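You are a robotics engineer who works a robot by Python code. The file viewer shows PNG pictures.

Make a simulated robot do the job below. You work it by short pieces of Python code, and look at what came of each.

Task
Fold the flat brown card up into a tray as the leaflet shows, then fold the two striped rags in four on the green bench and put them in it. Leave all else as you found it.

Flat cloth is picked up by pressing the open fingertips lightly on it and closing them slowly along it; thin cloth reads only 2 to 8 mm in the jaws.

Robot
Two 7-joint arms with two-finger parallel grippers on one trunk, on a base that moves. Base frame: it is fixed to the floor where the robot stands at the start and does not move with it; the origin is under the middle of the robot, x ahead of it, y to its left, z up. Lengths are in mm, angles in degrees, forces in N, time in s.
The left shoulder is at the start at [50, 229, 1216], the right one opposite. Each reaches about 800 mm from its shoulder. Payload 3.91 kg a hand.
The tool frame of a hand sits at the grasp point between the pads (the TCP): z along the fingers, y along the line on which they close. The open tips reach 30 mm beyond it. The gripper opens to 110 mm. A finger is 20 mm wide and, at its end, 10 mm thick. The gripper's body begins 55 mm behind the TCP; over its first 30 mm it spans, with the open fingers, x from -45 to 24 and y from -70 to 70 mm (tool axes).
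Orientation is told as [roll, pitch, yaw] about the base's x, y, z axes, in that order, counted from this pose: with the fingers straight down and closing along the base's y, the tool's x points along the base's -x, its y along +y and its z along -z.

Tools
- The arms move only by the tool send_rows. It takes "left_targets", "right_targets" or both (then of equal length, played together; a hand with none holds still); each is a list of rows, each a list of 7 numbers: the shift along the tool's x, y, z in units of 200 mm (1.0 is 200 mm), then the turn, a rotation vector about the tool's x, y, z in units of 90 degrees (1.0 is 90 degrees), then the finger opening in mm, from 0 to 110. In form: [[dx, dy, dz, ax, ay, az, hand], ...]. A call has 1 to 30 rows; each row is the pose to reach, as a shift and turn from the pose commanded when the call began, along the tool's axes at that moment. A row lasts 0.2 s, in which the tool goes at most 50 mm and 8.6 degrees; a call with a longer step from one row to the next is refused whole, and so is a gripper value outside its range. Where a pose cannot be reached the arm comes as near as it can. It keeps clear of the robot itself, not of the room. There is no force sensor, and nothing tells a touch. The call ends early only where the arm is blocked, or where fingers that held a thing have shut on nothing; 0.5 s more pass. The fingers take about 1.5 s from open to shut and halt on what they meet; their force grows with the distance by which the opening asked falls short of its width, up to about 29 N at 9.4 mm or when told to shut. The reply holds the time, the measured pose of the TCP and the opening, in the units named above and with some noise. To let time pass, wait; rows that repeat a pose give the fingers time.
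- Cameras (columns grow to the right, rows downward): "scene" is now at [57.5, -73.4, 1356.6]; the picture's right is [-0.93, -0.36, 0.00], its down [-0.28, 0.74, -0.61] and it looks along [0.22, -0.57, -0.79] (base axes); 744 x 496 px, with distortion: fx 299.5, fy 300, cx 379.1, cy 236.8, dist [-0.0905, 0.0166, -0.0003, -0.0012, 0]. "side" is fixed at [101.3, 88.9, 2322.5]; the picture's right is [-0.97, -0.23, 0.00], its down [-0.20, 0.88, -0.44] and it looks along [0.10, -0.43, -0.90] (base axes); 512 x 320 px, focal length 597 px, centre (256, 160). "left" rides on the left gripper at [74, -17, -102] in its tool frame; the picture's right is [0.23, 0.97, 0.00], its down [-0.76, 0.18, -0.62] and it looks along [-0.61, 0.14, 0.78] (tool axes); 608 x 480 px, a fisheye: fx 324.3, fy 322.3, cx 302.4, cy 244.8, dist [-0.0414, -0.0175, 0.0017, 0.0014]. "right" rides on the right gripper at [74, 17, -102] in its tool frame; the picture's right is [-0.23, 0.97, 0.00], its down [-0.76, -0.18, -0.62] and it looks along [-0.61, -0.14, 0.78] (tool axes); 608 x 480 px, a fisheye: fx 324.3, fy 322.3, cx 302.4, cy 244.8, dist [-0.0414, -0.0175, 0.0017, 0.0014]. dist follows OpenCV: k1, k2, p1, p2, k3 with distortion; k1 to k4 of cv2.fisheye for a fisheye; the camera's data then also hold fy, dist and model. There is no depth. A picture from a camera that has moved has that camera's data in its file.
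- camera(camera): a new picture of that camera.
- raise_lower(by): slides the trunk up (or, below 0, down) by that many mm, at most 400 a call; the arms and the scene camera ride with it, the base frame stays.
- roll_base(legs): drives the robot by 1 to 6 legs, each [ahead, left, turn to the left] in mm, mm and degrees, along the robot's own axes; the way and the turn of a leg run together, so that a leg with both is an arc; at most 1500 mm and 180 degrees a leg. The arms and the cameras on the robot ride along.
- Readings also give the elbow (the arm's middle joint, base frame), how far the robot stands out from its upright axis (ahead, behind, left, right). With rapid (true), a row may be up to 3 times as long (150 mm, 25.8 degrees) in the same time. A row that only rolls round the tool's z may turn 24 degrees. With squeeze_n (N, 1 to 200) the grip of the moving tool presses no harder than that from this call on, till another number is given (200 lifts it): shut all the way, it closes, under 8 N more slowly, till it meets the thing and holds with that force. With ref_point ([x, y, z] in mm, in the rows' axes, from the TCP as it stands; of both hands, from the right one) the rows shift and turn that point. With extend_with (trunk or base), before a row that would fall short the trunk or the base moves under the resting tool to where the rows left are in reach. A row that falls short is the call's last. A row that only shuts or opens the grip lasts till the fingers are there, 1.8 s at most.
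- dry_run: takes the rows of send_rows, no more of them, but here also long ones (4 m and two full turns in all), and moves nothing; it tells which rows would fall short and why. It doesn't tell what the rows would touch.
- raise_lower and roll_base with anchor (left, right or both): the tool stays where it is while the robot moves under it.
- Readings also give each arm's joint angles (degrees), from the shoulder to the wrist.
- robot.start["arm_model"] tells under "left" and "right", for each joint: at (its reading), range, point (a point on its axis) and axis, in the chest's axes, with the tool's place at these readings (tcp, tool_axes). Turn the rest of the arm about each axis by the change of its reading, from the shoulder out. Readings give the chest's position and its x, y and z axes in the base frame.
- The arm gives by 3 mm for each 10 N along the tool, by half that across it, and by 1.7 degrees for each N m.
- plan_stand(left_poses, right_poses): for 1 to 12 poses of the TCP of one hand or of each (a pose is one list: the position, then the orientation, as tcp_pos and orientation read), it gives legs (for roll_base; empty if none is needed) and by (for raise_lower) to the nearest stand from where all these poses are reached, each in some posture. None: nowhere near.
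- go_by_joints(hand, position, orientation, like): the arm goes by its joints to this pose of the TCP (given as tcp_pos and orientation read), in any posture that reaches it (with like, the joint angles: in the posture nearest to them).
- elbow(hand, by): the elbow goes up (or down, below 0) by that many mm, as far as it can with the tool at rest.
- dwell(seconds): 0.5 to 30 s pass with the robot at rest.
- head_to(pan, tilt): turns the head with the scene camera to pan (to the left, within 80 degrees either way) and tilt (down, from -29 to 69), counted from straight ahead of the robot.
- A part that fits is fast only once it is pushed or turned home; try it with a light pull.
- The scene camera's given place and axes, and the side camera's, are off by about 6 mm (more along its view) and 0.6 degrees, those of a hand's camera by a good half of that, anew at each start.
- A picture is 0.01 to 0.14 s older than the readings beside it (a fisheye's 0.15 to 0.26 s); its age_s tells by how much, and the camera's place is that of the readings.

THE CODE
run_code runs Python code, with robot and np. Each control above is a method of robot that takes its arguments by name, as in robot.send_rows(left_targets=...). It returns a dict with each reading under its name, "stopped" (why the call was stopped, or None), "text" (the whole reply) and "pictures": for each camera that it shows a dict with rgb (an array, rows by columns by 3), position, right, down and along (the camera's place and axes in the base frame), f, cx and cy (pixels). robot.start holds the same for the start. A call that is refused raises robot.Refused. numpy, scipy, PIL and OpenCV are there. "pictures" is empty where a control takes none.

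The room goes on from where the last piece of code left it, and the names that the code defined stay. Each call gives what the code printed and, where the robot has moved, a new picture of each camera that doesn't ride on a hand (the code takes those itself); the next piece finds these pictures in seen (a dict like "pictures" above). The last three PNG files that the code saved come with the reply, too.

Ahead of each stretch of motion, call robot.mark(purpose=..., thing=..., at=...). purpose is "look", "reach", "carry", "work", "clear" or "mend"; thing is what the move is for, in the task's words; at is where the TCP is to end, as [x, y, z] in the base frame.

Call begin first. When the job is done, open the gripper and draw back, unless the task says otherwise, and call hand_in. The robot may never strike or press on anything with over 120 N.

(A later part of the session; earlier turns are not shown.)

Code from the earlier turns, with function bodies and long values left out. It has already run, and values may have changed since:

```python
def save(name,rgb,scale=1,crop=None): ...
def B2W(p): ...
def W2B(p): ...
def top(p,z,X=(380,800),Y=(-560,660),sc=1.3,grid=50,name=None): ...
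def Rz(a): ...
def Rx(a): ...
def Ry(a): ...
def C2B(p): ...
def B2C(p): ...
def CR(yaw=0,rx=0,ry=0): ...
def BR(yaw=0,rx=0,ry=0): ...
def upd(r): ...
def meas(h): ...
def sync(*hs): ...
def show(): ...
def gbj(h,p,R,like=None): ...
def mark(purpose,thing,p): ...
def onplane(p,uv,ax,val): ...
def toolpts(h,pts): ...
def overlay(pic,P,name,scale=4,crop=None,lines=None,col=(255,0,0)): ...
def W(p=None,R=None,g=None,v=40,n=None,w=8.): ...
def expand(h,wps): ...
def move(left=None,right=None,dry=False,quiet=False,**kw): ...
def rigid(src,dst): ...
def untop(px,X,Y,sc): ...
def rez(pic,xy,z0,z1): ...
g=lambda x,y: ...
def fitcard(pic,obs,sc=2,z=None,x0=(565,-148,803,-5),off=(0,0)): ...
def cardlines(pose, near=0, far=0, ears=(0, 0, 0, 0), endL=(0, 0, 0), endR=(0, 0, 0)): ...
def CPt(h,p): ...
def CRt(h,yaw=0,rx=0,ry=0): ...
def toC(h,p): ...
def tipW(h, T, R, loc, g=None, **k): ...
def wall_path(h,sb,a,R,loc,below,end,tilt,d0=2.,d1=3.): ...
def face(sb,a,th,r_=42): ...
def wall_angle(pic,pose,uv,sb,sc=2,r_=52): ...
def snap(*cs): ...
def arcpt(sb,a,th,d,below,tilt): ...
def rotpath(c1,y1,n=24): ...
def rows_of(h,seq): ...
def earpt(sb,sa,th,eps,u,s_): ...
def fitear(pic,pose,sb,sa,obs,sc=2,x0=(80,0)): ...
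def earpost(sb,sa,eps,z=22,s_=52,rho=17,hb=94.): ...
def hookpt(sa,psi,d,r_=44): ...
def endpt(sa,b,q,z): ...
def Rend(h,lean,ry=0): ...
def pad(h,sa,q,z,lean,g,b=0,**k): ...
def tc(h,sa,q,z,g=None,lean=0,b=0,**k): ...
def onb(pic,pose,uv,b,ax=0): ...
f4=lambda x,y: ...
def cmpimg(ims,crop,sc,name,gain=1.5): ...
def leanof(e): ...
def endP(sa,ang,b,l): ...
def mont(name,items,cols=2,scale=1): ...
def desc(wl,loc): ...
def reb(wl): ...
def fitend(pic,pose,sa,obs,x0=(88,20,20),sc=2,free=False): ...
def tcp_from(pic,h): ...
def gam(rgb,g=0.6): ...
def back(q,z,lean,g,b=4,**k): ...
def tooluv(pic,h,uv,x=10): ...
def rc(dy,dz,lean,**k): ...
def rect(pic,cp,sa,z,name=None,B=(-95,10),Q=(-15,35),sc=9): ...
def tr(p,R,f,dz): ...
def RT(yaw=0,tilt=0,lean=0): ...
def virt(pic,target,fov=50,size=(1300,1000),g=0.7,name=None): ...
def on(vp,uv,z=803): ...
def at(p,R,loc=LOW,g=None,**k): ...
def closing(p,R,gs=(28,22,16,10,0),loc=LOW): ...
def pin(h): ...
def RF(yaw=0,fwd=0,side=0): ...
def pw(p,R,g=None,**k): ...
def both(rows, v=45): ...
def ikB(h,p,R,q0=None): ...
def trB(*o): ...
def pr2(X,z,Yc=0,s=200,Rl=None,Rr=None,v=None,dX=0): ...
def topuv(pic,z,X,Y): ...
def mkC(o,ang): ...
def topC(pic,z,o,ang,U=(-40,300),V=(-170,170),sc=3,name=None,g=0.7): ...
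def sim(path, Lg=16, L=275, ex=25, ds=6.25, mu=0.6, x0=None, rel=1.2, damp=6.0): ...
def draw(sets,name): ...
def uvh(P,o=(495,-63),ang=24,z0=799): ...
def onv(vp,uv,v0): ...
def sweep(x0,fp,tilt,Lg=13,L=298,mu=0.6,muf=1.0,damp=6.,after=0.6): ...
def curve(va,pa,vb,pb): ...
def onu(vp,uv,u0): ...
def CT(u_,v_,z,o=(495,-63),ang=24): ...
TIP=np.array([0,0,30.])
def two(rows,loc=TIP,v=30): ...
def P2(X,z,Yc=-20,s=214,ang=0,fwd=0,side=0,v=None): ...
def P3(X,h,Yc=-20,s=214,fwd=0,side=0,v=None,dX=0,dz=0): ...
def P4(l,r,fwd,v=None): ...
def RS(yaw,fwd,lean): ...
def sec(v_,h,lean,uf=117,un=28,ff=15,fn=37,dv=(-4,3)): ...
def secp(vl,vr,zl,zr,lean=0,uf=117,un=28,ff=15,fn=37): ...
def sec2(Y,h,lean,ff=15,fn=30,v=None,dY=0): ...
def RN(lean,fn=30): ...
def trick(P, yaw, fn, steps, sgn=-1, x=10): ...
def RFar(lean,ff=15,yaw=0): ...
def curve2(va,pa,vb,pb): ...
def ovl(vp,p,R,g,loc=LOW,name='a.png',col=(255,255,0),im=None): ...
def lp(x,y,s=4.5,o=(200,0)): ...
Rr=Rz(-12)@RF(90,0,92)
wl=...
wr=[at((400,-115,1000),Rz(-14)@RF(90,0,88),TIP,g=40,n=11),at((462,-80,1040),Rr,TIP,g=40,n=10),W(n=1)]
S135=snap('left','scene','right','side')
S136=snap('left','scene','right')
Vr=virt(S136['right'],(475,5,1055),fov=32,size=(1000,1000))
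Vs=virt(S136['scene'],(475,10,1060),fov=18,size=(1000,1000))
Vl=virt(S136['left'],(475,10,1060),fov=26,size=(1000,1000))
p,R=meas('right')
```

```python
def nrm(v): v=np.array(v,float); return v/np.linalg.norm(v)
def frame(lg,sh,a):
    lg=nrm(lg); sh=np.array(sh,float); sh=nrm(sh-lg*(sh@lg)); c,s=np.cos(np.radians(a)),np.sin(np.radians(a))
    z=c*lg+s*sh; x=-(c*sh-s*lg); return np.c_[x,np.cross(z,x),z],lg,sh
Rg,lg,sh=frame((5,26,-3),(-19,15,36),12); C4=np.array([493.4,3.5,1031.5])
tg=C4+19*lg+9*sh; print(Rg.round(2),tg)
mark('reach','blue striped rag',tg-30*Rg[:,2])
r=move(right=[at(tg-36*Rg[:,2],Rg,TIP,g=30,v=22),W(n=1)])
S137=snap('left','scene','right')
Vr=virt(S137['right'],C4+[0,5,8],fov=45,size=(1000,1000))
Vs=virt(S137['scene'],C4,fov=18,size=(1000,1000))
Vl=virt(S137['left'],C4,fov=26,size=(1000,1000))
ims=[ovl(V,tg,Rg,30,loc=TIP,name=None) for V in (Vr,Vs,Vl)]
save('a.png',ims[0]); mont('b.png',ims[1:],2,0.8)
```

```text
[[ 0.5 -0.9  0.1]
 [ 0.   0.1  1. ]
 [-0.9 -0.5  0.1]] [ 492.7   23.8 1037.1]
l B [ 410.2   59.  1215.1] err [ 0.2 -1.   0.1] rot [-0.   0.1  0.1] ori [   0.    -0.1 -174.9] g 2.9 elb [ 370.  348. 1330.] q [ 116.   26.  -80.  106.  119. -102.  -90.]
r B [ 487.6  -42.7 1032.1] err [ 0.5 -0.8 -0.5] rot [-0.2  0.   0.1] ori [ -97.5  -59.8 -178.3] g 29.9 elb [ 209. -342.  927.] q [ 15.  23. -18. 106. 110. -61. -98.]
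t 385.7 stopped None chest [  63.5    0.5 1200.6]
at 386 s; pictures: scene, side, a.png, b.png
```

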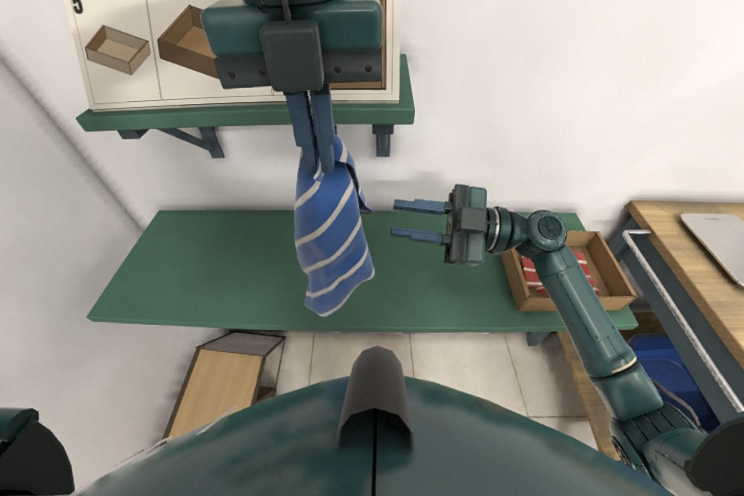

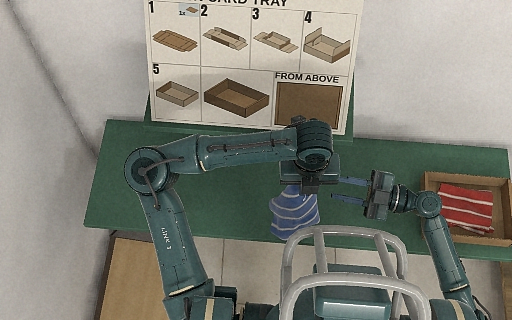

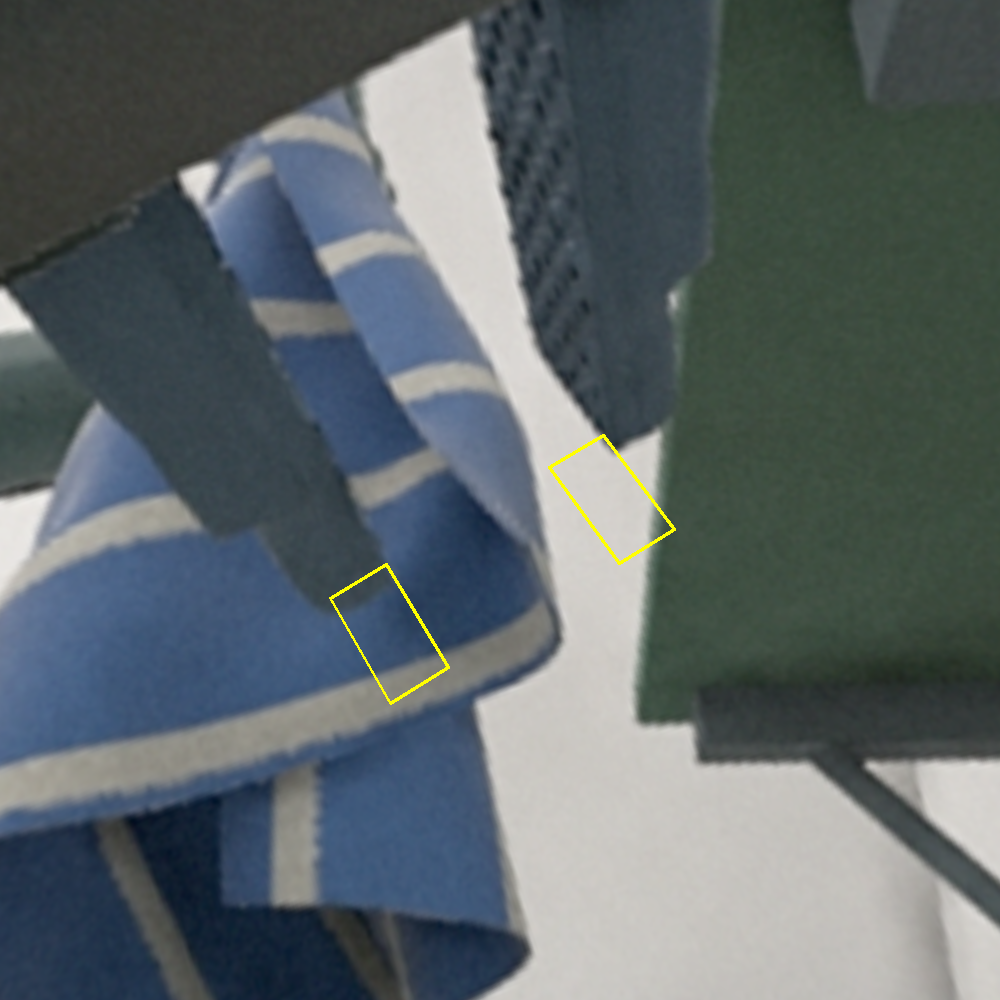

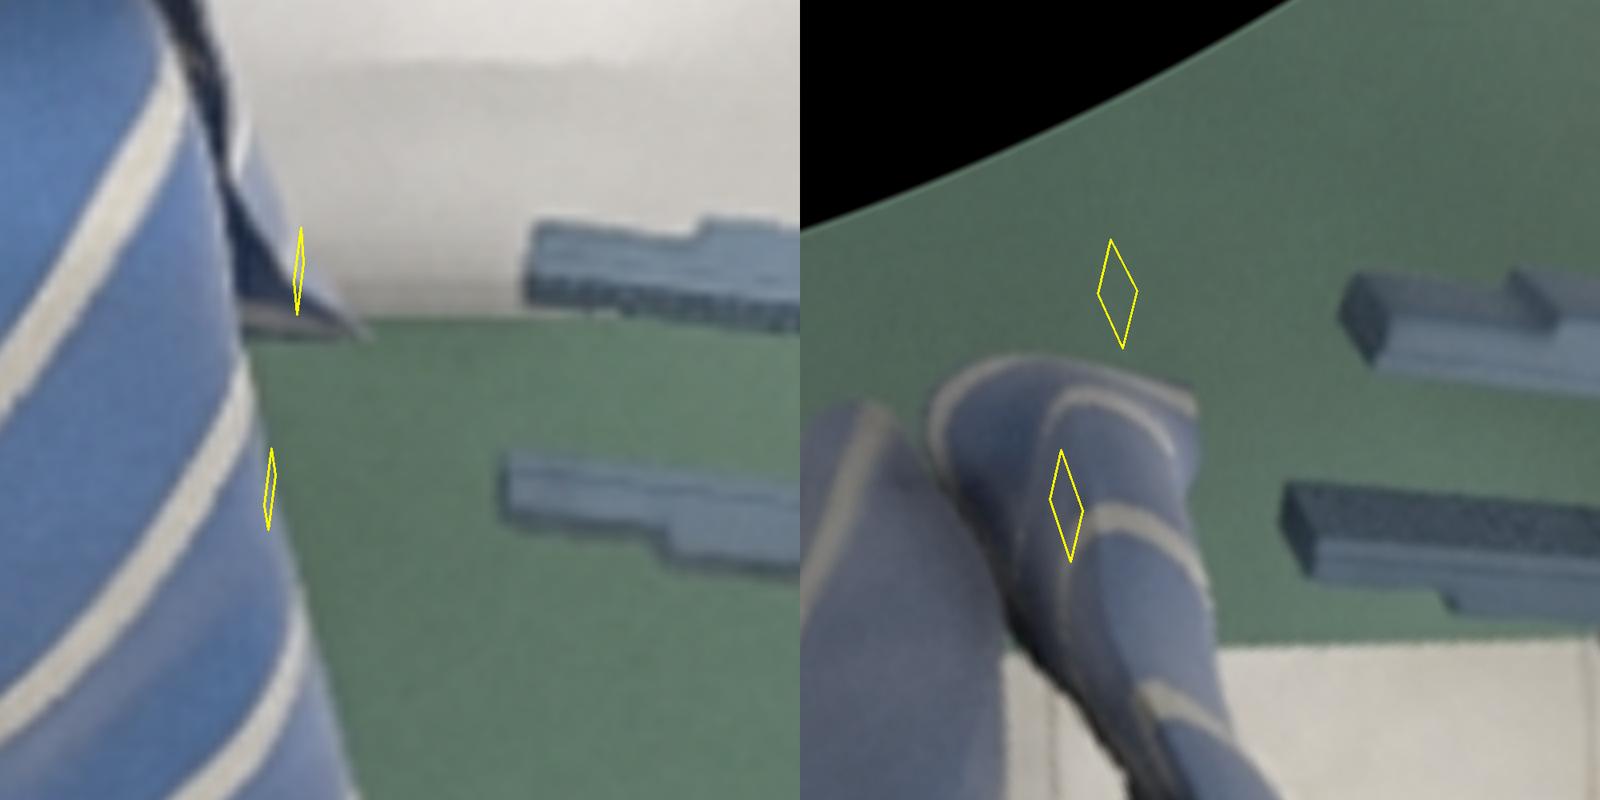

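```python
print(trB((Vr,(536,548)),(Vl,((1195-800)/.8,388/.8))))
tg2=tg-2.5*Rg[:,1]+1*sh
r=move(right=[at(tg2,Rg,TIP,g=30,v=13),W(n=1)],quiet=True)
S138=snap('left','right')
r=move(right=[W(g=g_,n=1) for g_ in (20,10,0,0)])
S139=snap('left','scene','right')
ims=[virt(S['right'],C4+[0,12,8],fov=55,size=(800,800))['rgb'] for S in (S138,S139)]+[virt(S['left'],C4,fov=30,size=(800,800))['rgb'] for S in (S138,S139)]
mont('a.png',ims,2,0.8)
```

```text
(array([ 497.1,    3.7, 1028.9]), [1.5, 1.5])
l B [ 410.4   59.3 1215. ] err [ 0.4 -0.7  0. ] rot [-0.   0.2  0.1] ori [   0.    -0.2 -174.9] g 2.9 elb [ 370.  348. 1330.] q [ 116.   26.  -80.  106.  119. -102.  -90.]
r B [ 492.2   -6.6 1036.8] err [ 0.4 -0.4 -0.3] rot [-0.3  0.2  0.2] ori [ -97.3  -60.  -178.4] g 1.8 elb [ 223. -323.  925.] q [ 18.  19. -23. 105. 106. -58. -95.]
t 388.3 stopped None chest [  63.7    0.7 1200.6]
at 388 s; pictures: scene, side, a.png
```

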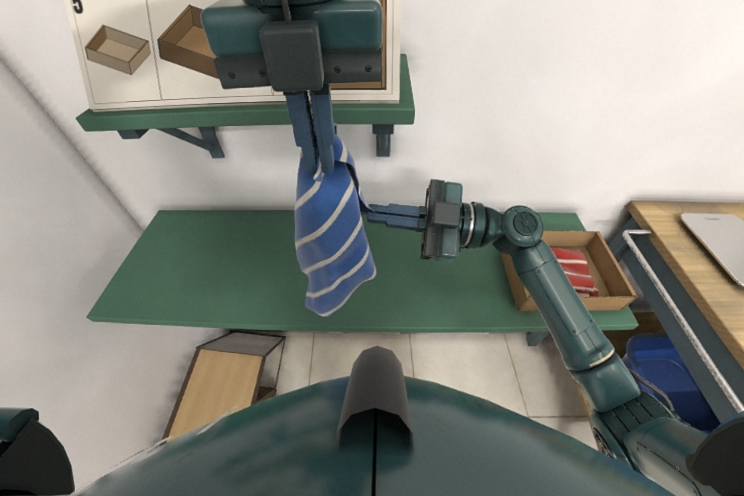

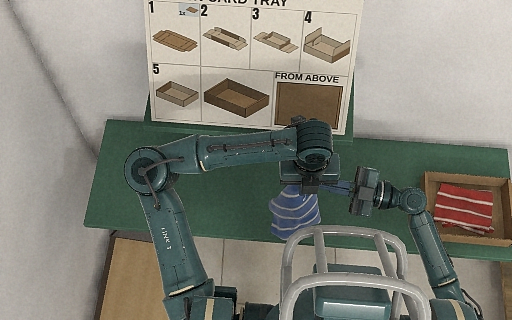

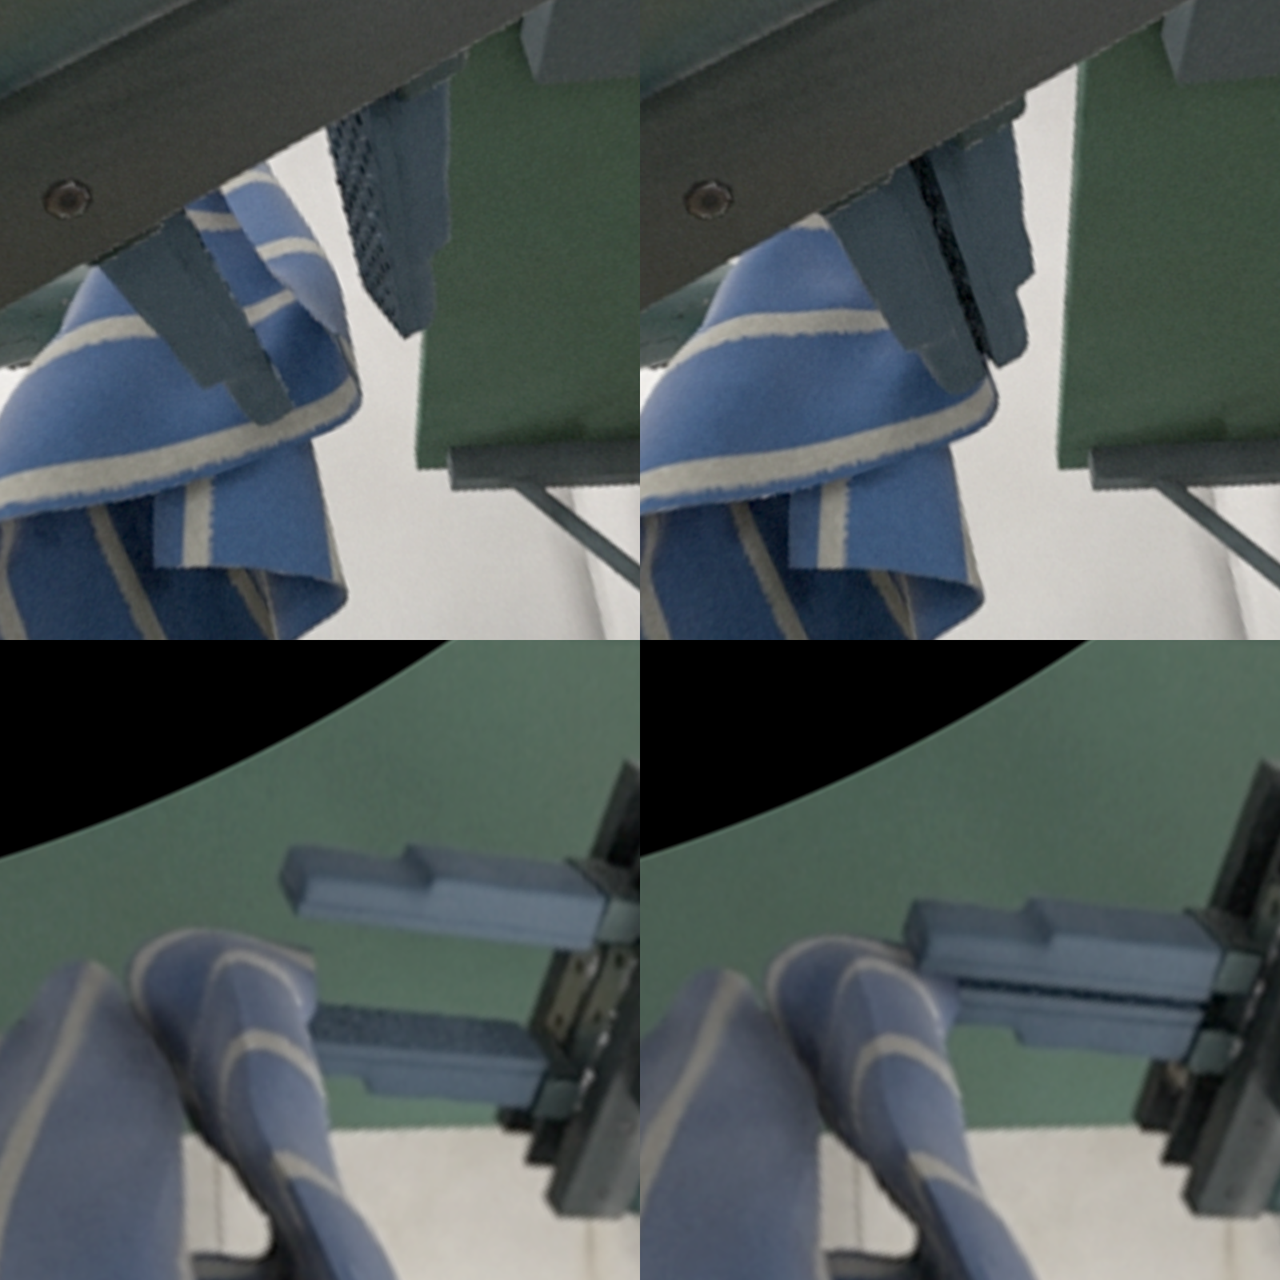

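```python
rows=[((412,105,1160),RF(-150,0,-12),(475,-15,1075),Rz(-3)@RF(90,10,72),25),
      ((415,128,1115),RF(-120,0,-38),(455,-42,1122),RF(90,4,45),25),
      ((420,120,1060),RF(-100,0,-62),(440,-30,1165),RF(90,0,18),25),
      ((425,85,1025),RF(-90,0,-80),(430,-10,1185),RF(90,0,-5),25)]
mv=two(rows)
move(**mv,dry=True)
```

```text
16 rows; every row is in reach
at 389 s; pictures: scene, side
```

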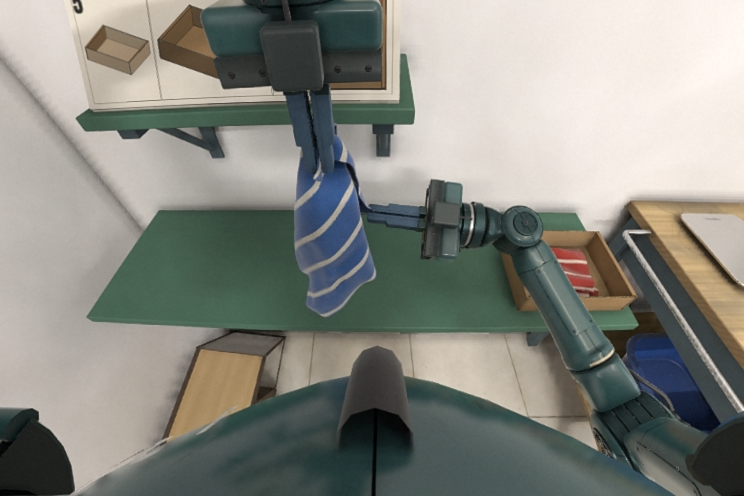

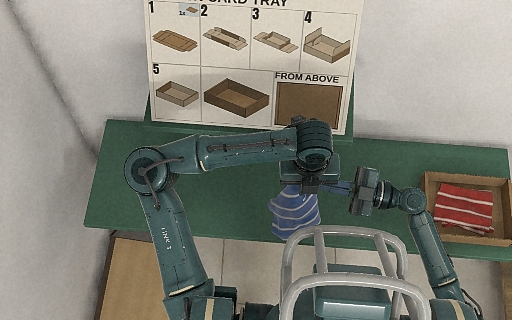

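```python
mark('work','blue striped rag',(415,140,1138))
rows=[((412,102,1160),RF(-150,0,-12),(475,-15,1075),Rz(-3)@RF(90,10,72),25),
      ((415,124,1115),RF(-120,0,-38),(452,-38,1122),RF(90,4,45),25)]
mv=two(rows); mv['left'].append(W(n=1)); mv['right'].append(W(n=1))
r=move(**mv)
S140=snap('left','scene','right')
Vs=virt(S140['scene'],(430,40,1020),fov=55,size=(1200,1000),name='a.png')
mont('b.png',[gam(S140['left']['rgb'],.7),gam(S140['right']['rgb'],.7)],2,1.3)
```

```text
l B [ 414.9  141.2 1138.6] err [-0.1 -1.3 -0. ] rot [-0.1  0.   0.2] ori [  21.4  -32.3 -126.1] g 2.9 elb [ 255.  505. 1225.] q [ 98.  66. -81. 125. 121. -68. -61.]
r B [ 450.4  -59.2 1142.8] err [-0.2 -0.  -0.4] rot [-0.2  0.1  0. ] ori [ -5.5 -44.7  93.9] g 1.8 elb [ 344. -402. 1084.] q [ 59.  37. -36. 121.  94. -87. -18.]
t 391.3 stopped None chest [  63.4    0.7 1201.5]
at 391 s; pictures: scene, side, a.png, b.png
```

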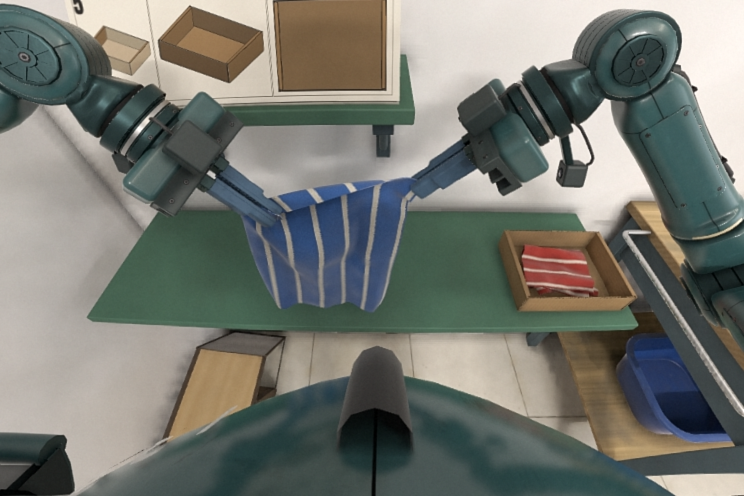

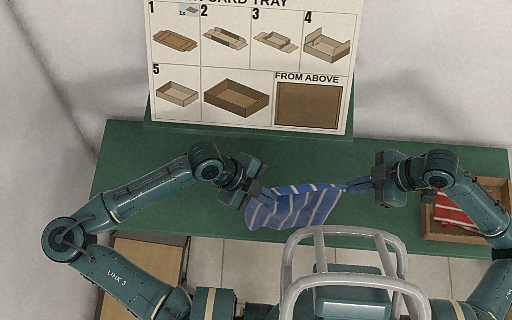

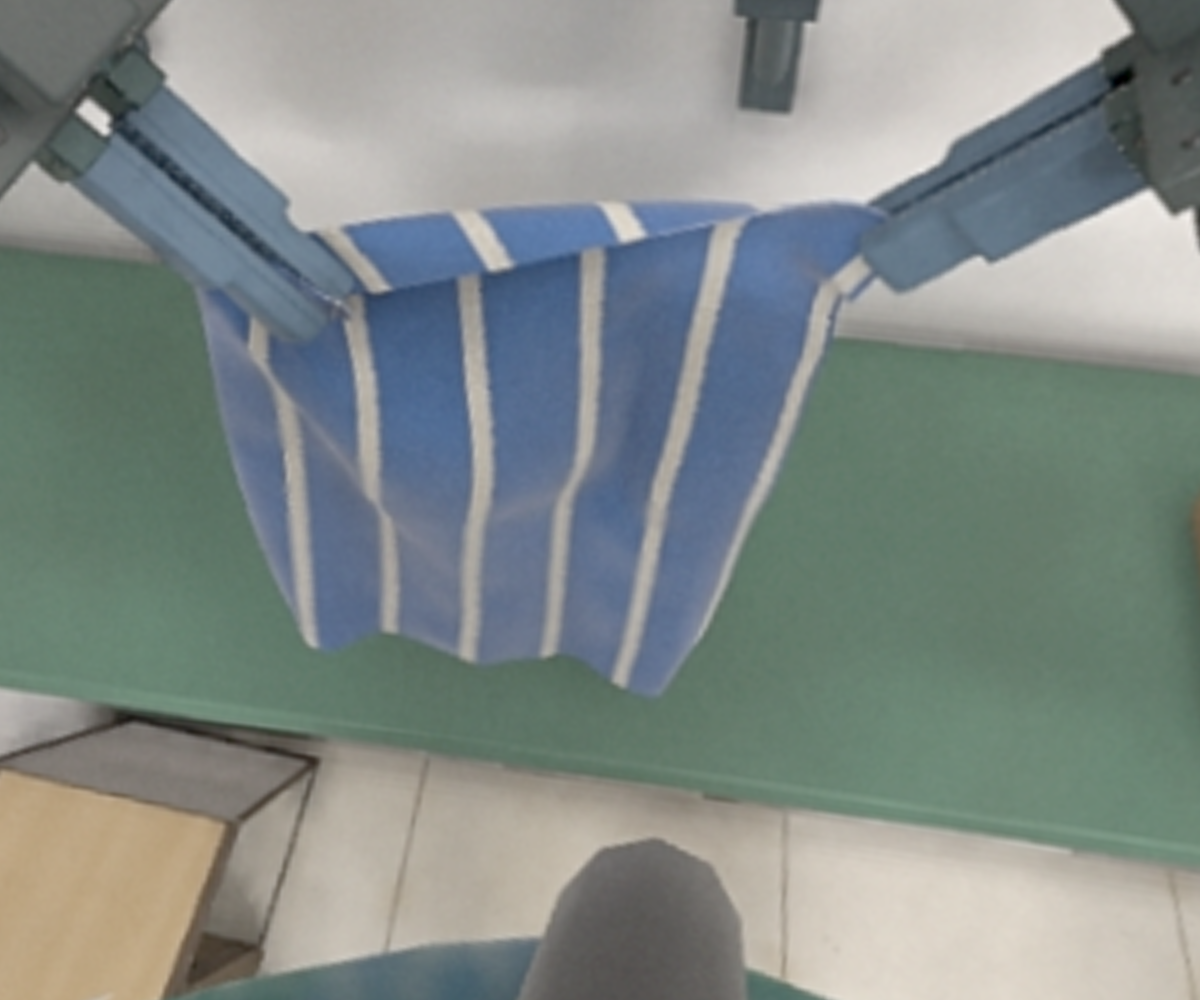

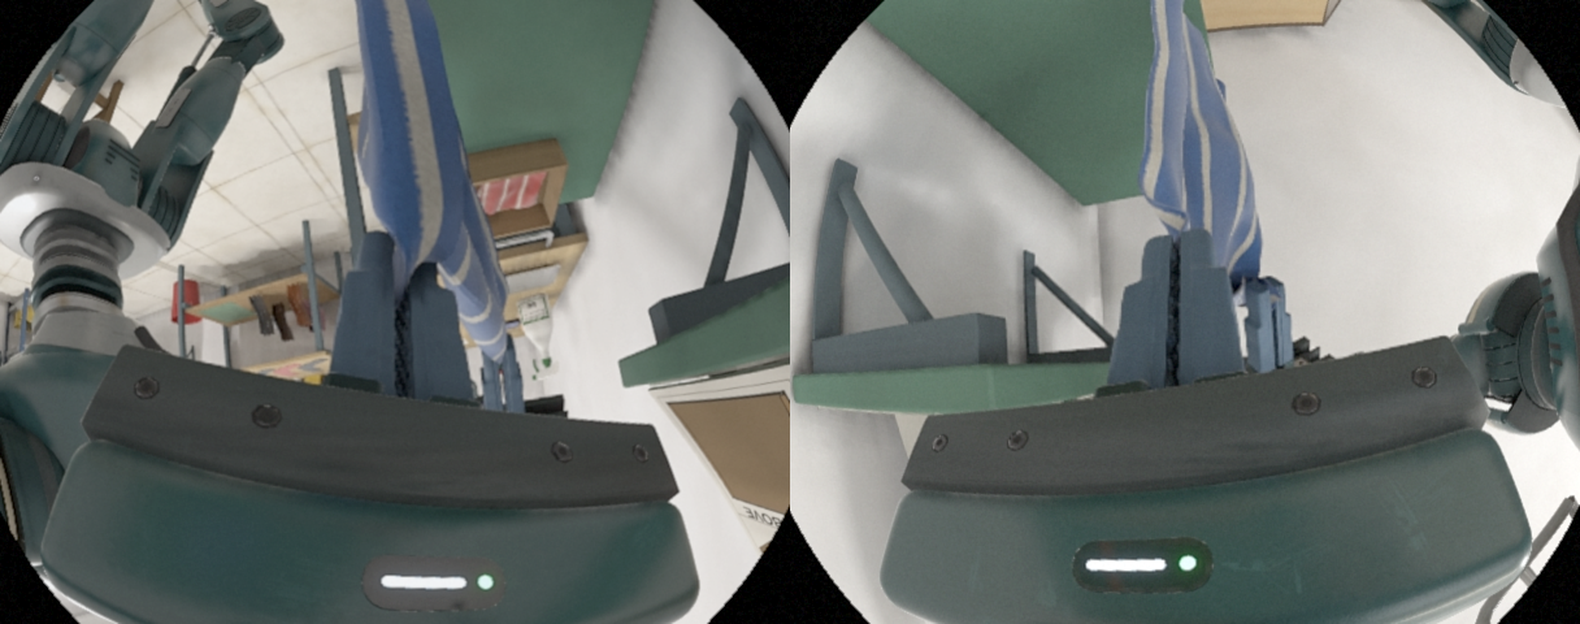

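```python
mark('work','blue striped rag',(425,150,985))
rows=[((420,112,1075),RF(-100,0,-62),(438,-22,1172),RF(90,0,18),25),
      ((425,78,1055),RF(-90,0,-80),(430,-10,1195),RF(90,0,-5),25)]
mv=two(rows)
mv['left']+=[W(g=36,n=1),at((425,95,1020),RF(-90,0,-84),TIP,g=36,v=20),at((425,150,975),RF(-90,0,-88),TIP,g=36,v=25),W(n=2)]
r=move(**mv)
S141=snap('left','scene','right')
Vs=virt(S141['scene'],(430,20,1030),fov=50,size=(1100,1100),name='a.png')
mont('b.png',[gam(S141['left']['rgb'],.7),gam(S141['right']['rgb'],.7)],2,1.5)
```

```text
l B [424.5 179.3 976.1] err [-0.5 -0.7  0.1] rot [ 0.2 -0.2 -0. ] ori [  4.8 -87.8 -94.8] g 35.9 elb [ 177.  509. 1082.] q [  24.   67.  -51.  104.  161.  -58. -109.]
r B [ 430.7   -7.6 1224.5] err [ 0.7 -0.2 -0.4] rot [-0.2 -0.1 -0.1] ori [-0.1  5.2 89.9] g 1.8 elb [ 401. -273. 1314.] q [ 110.   12.  -74.   93.  112. -113.   -2.]
t 395.4 stopped None chest [  63.7    0.7 1201.4]
at 396 s; pictures: scene, side, a.png, b.png
```

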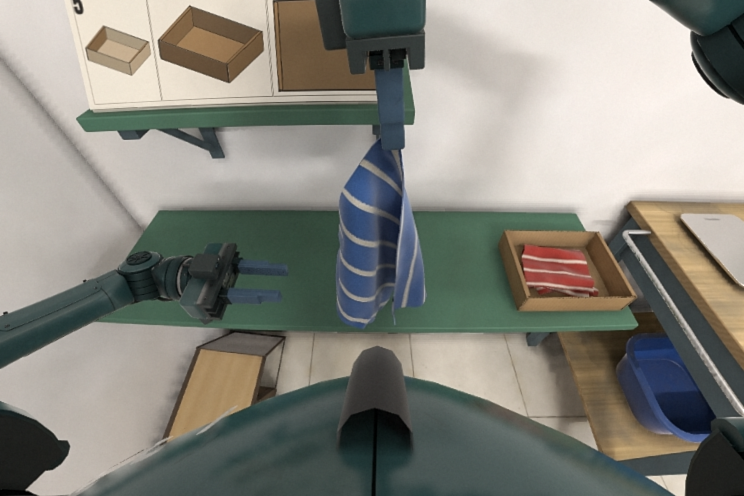

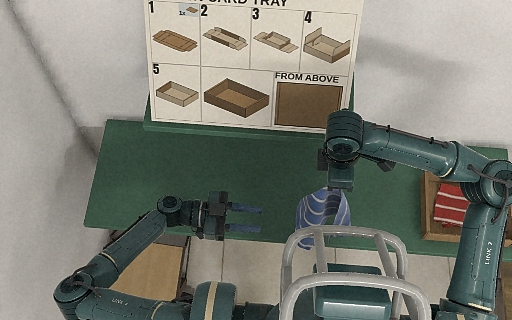

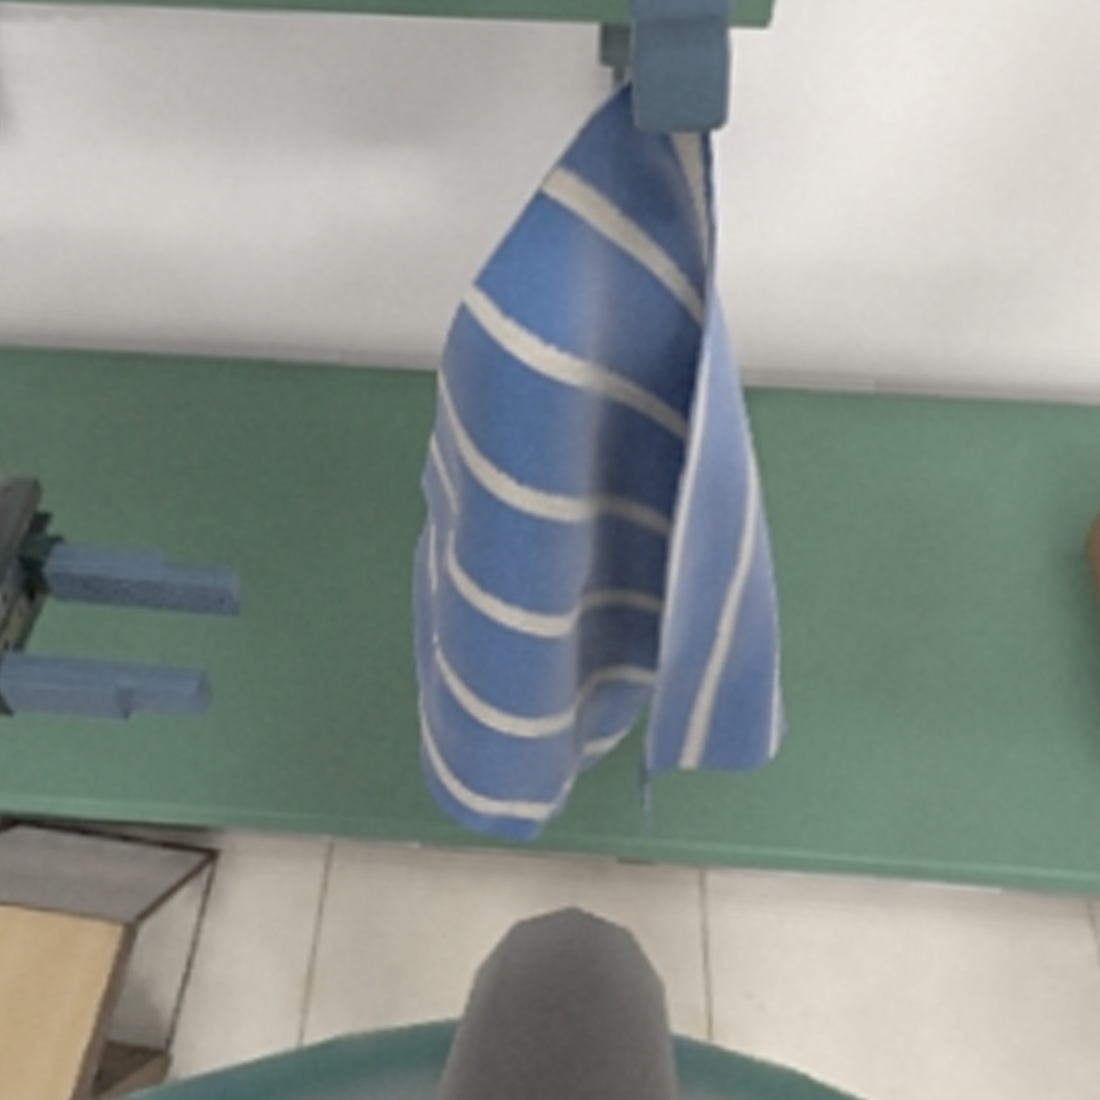

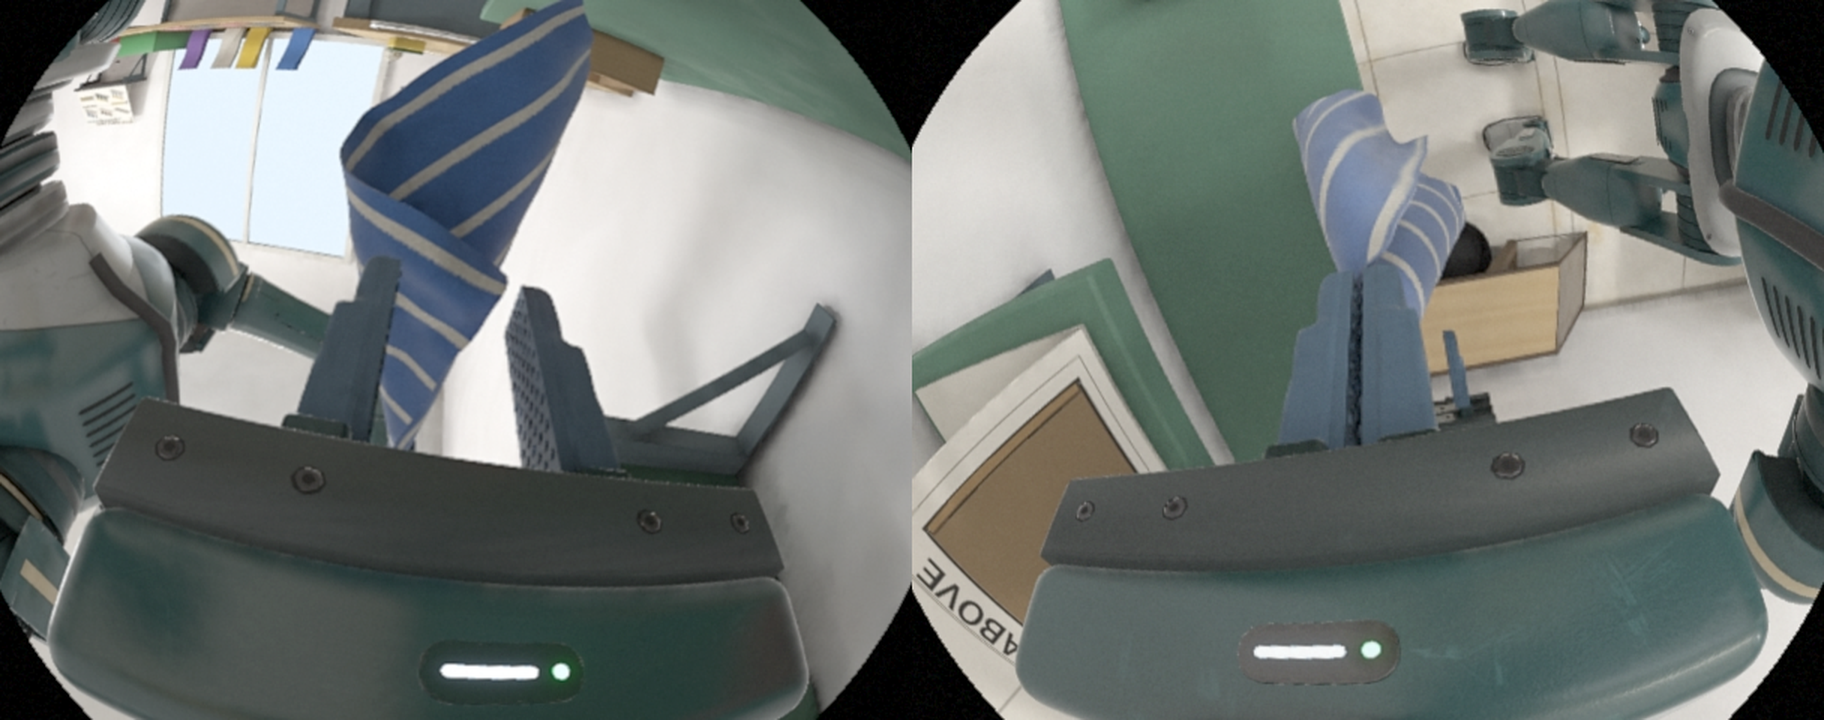

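```python
S142=snap('left','scene','right','side')
Vl=virt(S142['left'],(430,45,990),fov=55,size=(1000,1000),name='a.png')
Vs=virt(S142['scene'],(440,45,990),fov=24,size=(1000,1000),name='b.png')
Vo=virt(S142['side'],(440,20,990),fov=10,size=(1000,1000),name='c.png')
print(W2B(Vl['position']))
```

```text
[407.3 283.1 907. ]
at 398 s; pictures: a.png, b.png, c.png
```

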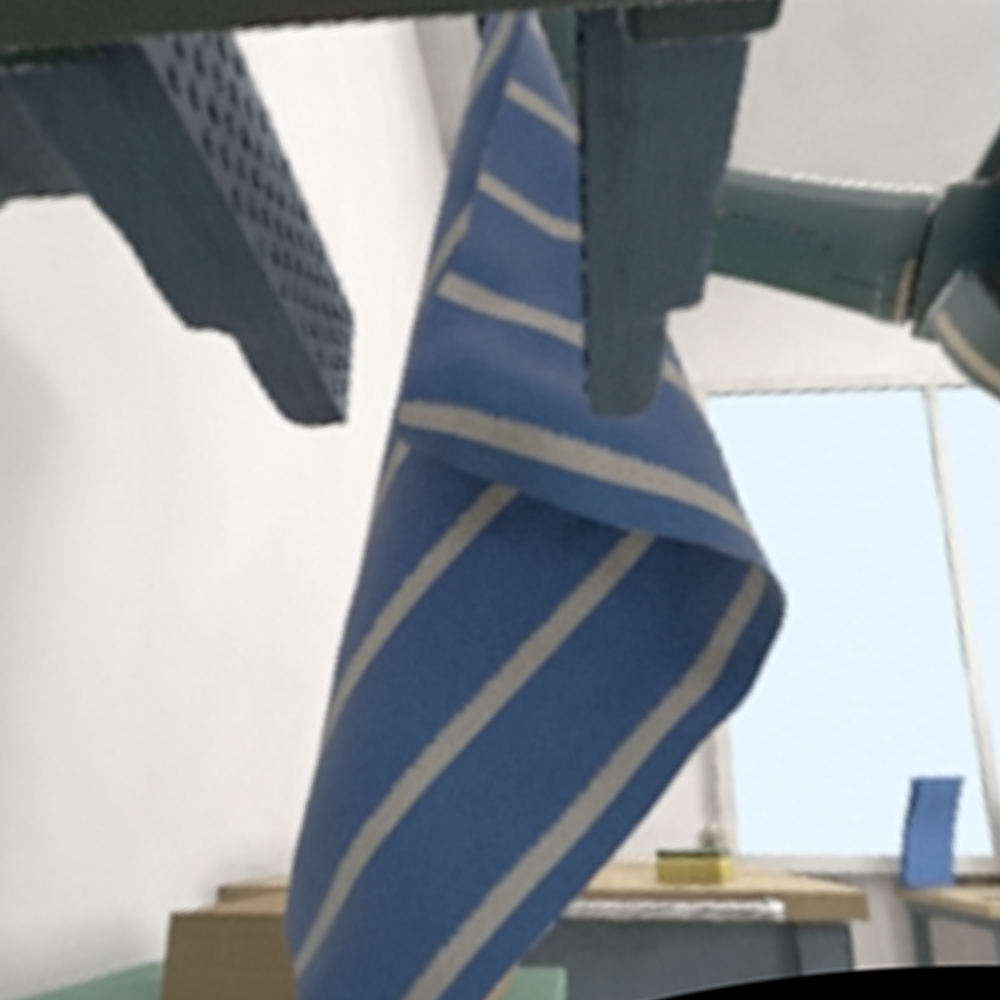

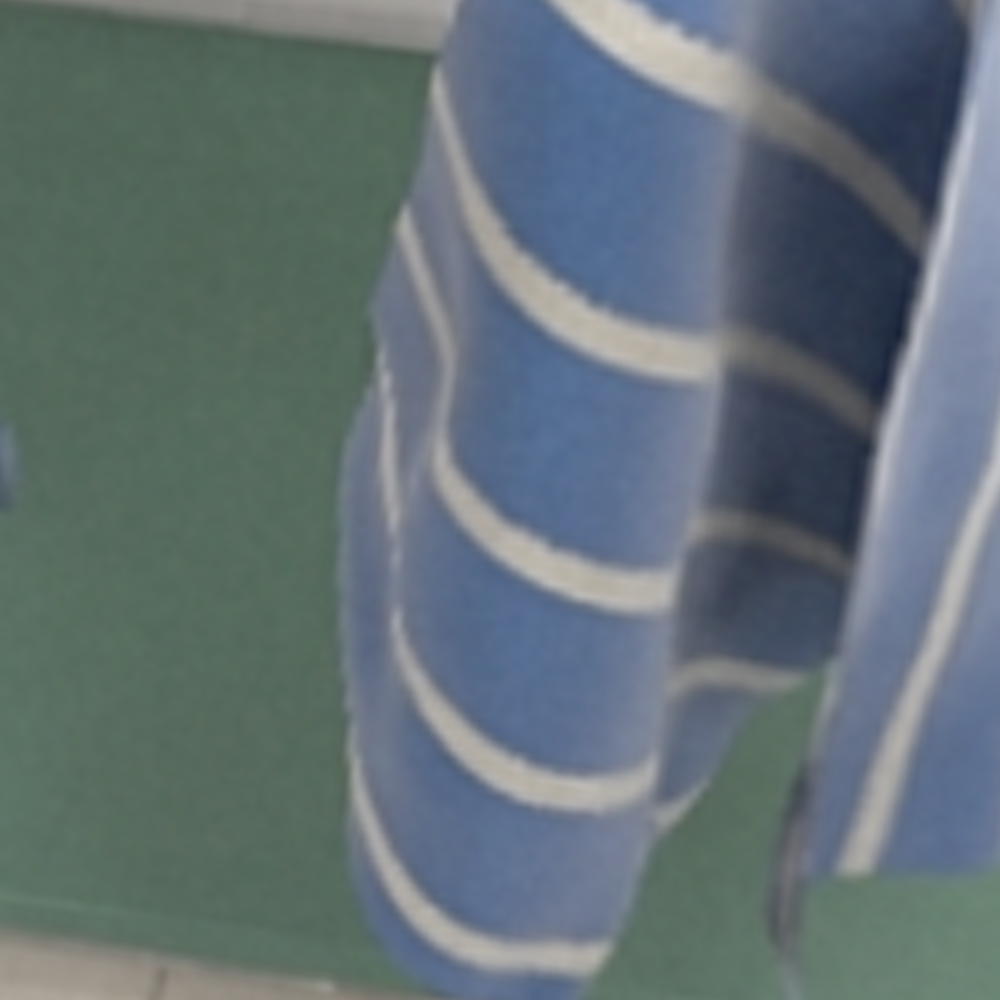

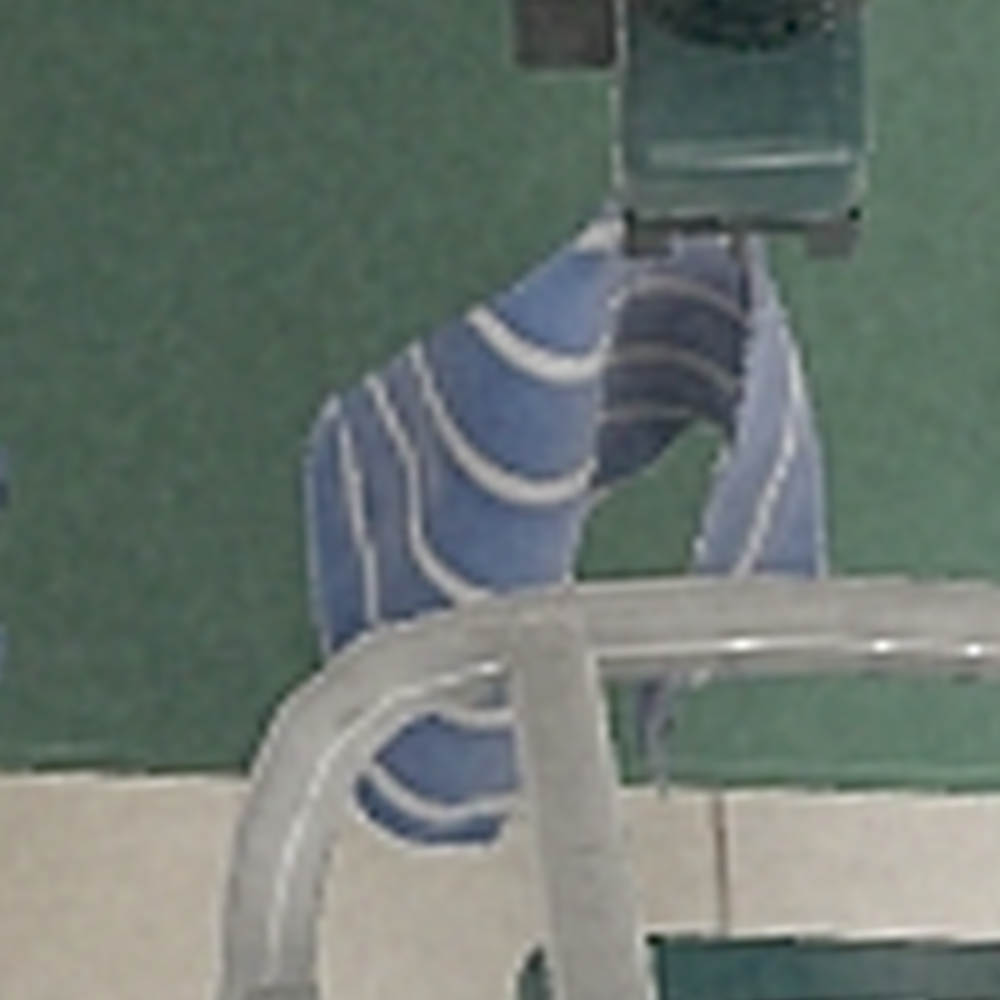

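```python
print(trB((Vl,(400,415)),(Vo,(333,400))), trB((Vl,(442,287)),(Vo,(372,378)),(Vs,(378,350))), trB((Vl,(480,180)),(Vs,(402,212))))
Rl=Rz(10)@RF(-90,0,-92)
wr=[at((432,-10,1190),Rz(55)@RF(90,0,-5),TIP,w=8.4),at((435,-10,1185),Rz(112)@RF(90,0,-5),TIP,w=8.4),W(n=3)]
wl=[at((395,140,985),Rz(5)@RF(-90,0,-90),TIP,g=32,n=9),at((358,70,1000),Rl,TIP,g=32,n=6),W(n=1)]
mark('reach','blue striped rag',(353,100,1000))
r=move(left=wl,right=wr)
S143=snap('left','scene','right','side')
Vl=virt(S143['left'],(372,-15,1000),fov=55,size=(1000,1000),name='a.png')
Vs=virt(S143['scene'],(380,-15,1000),fov=30,size=(1000,1000),name='b.png')
Vr=virt(S143['right'],(380,-15,1000),fov=35,size=(1000,1000),name='c.png')
```

```text
(array([ 456. ,   62.1, 1008.9]), [2.1, 2.1]) (array([ 442.7,   61.1, 1041.7]), [3.3, 9.9, 10.8]) (array([ 432.6,   60.8, 1076.6]), [2.4, 2.4])
l B [352.8  99.1 998.3] err [ 0.  -0.4 -0.7] rot [-0.   0.3  0.1] ori [-171.5  -88.    91.6] g 32.0 elb [  96.  485. 1025.] q [-11.  57. -24. 129. 141. -36. -98.]
r B [ 433.4  -11.4 1214.1] err [ 0.8 -0.5 -0.8] rot [-0.1  0.1 -0. ] ori [   0.1    4.9 -158. ] g 1.8 elb [ 389. -306. 1325.] q [ 113.   18.  -78.  101.  111. -102. -115.]
t 401.6 stopped None chest [  63.8    0.8 1202.1]
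at 402 s; pictures: scene, side, a.png, b.png, c.png
```

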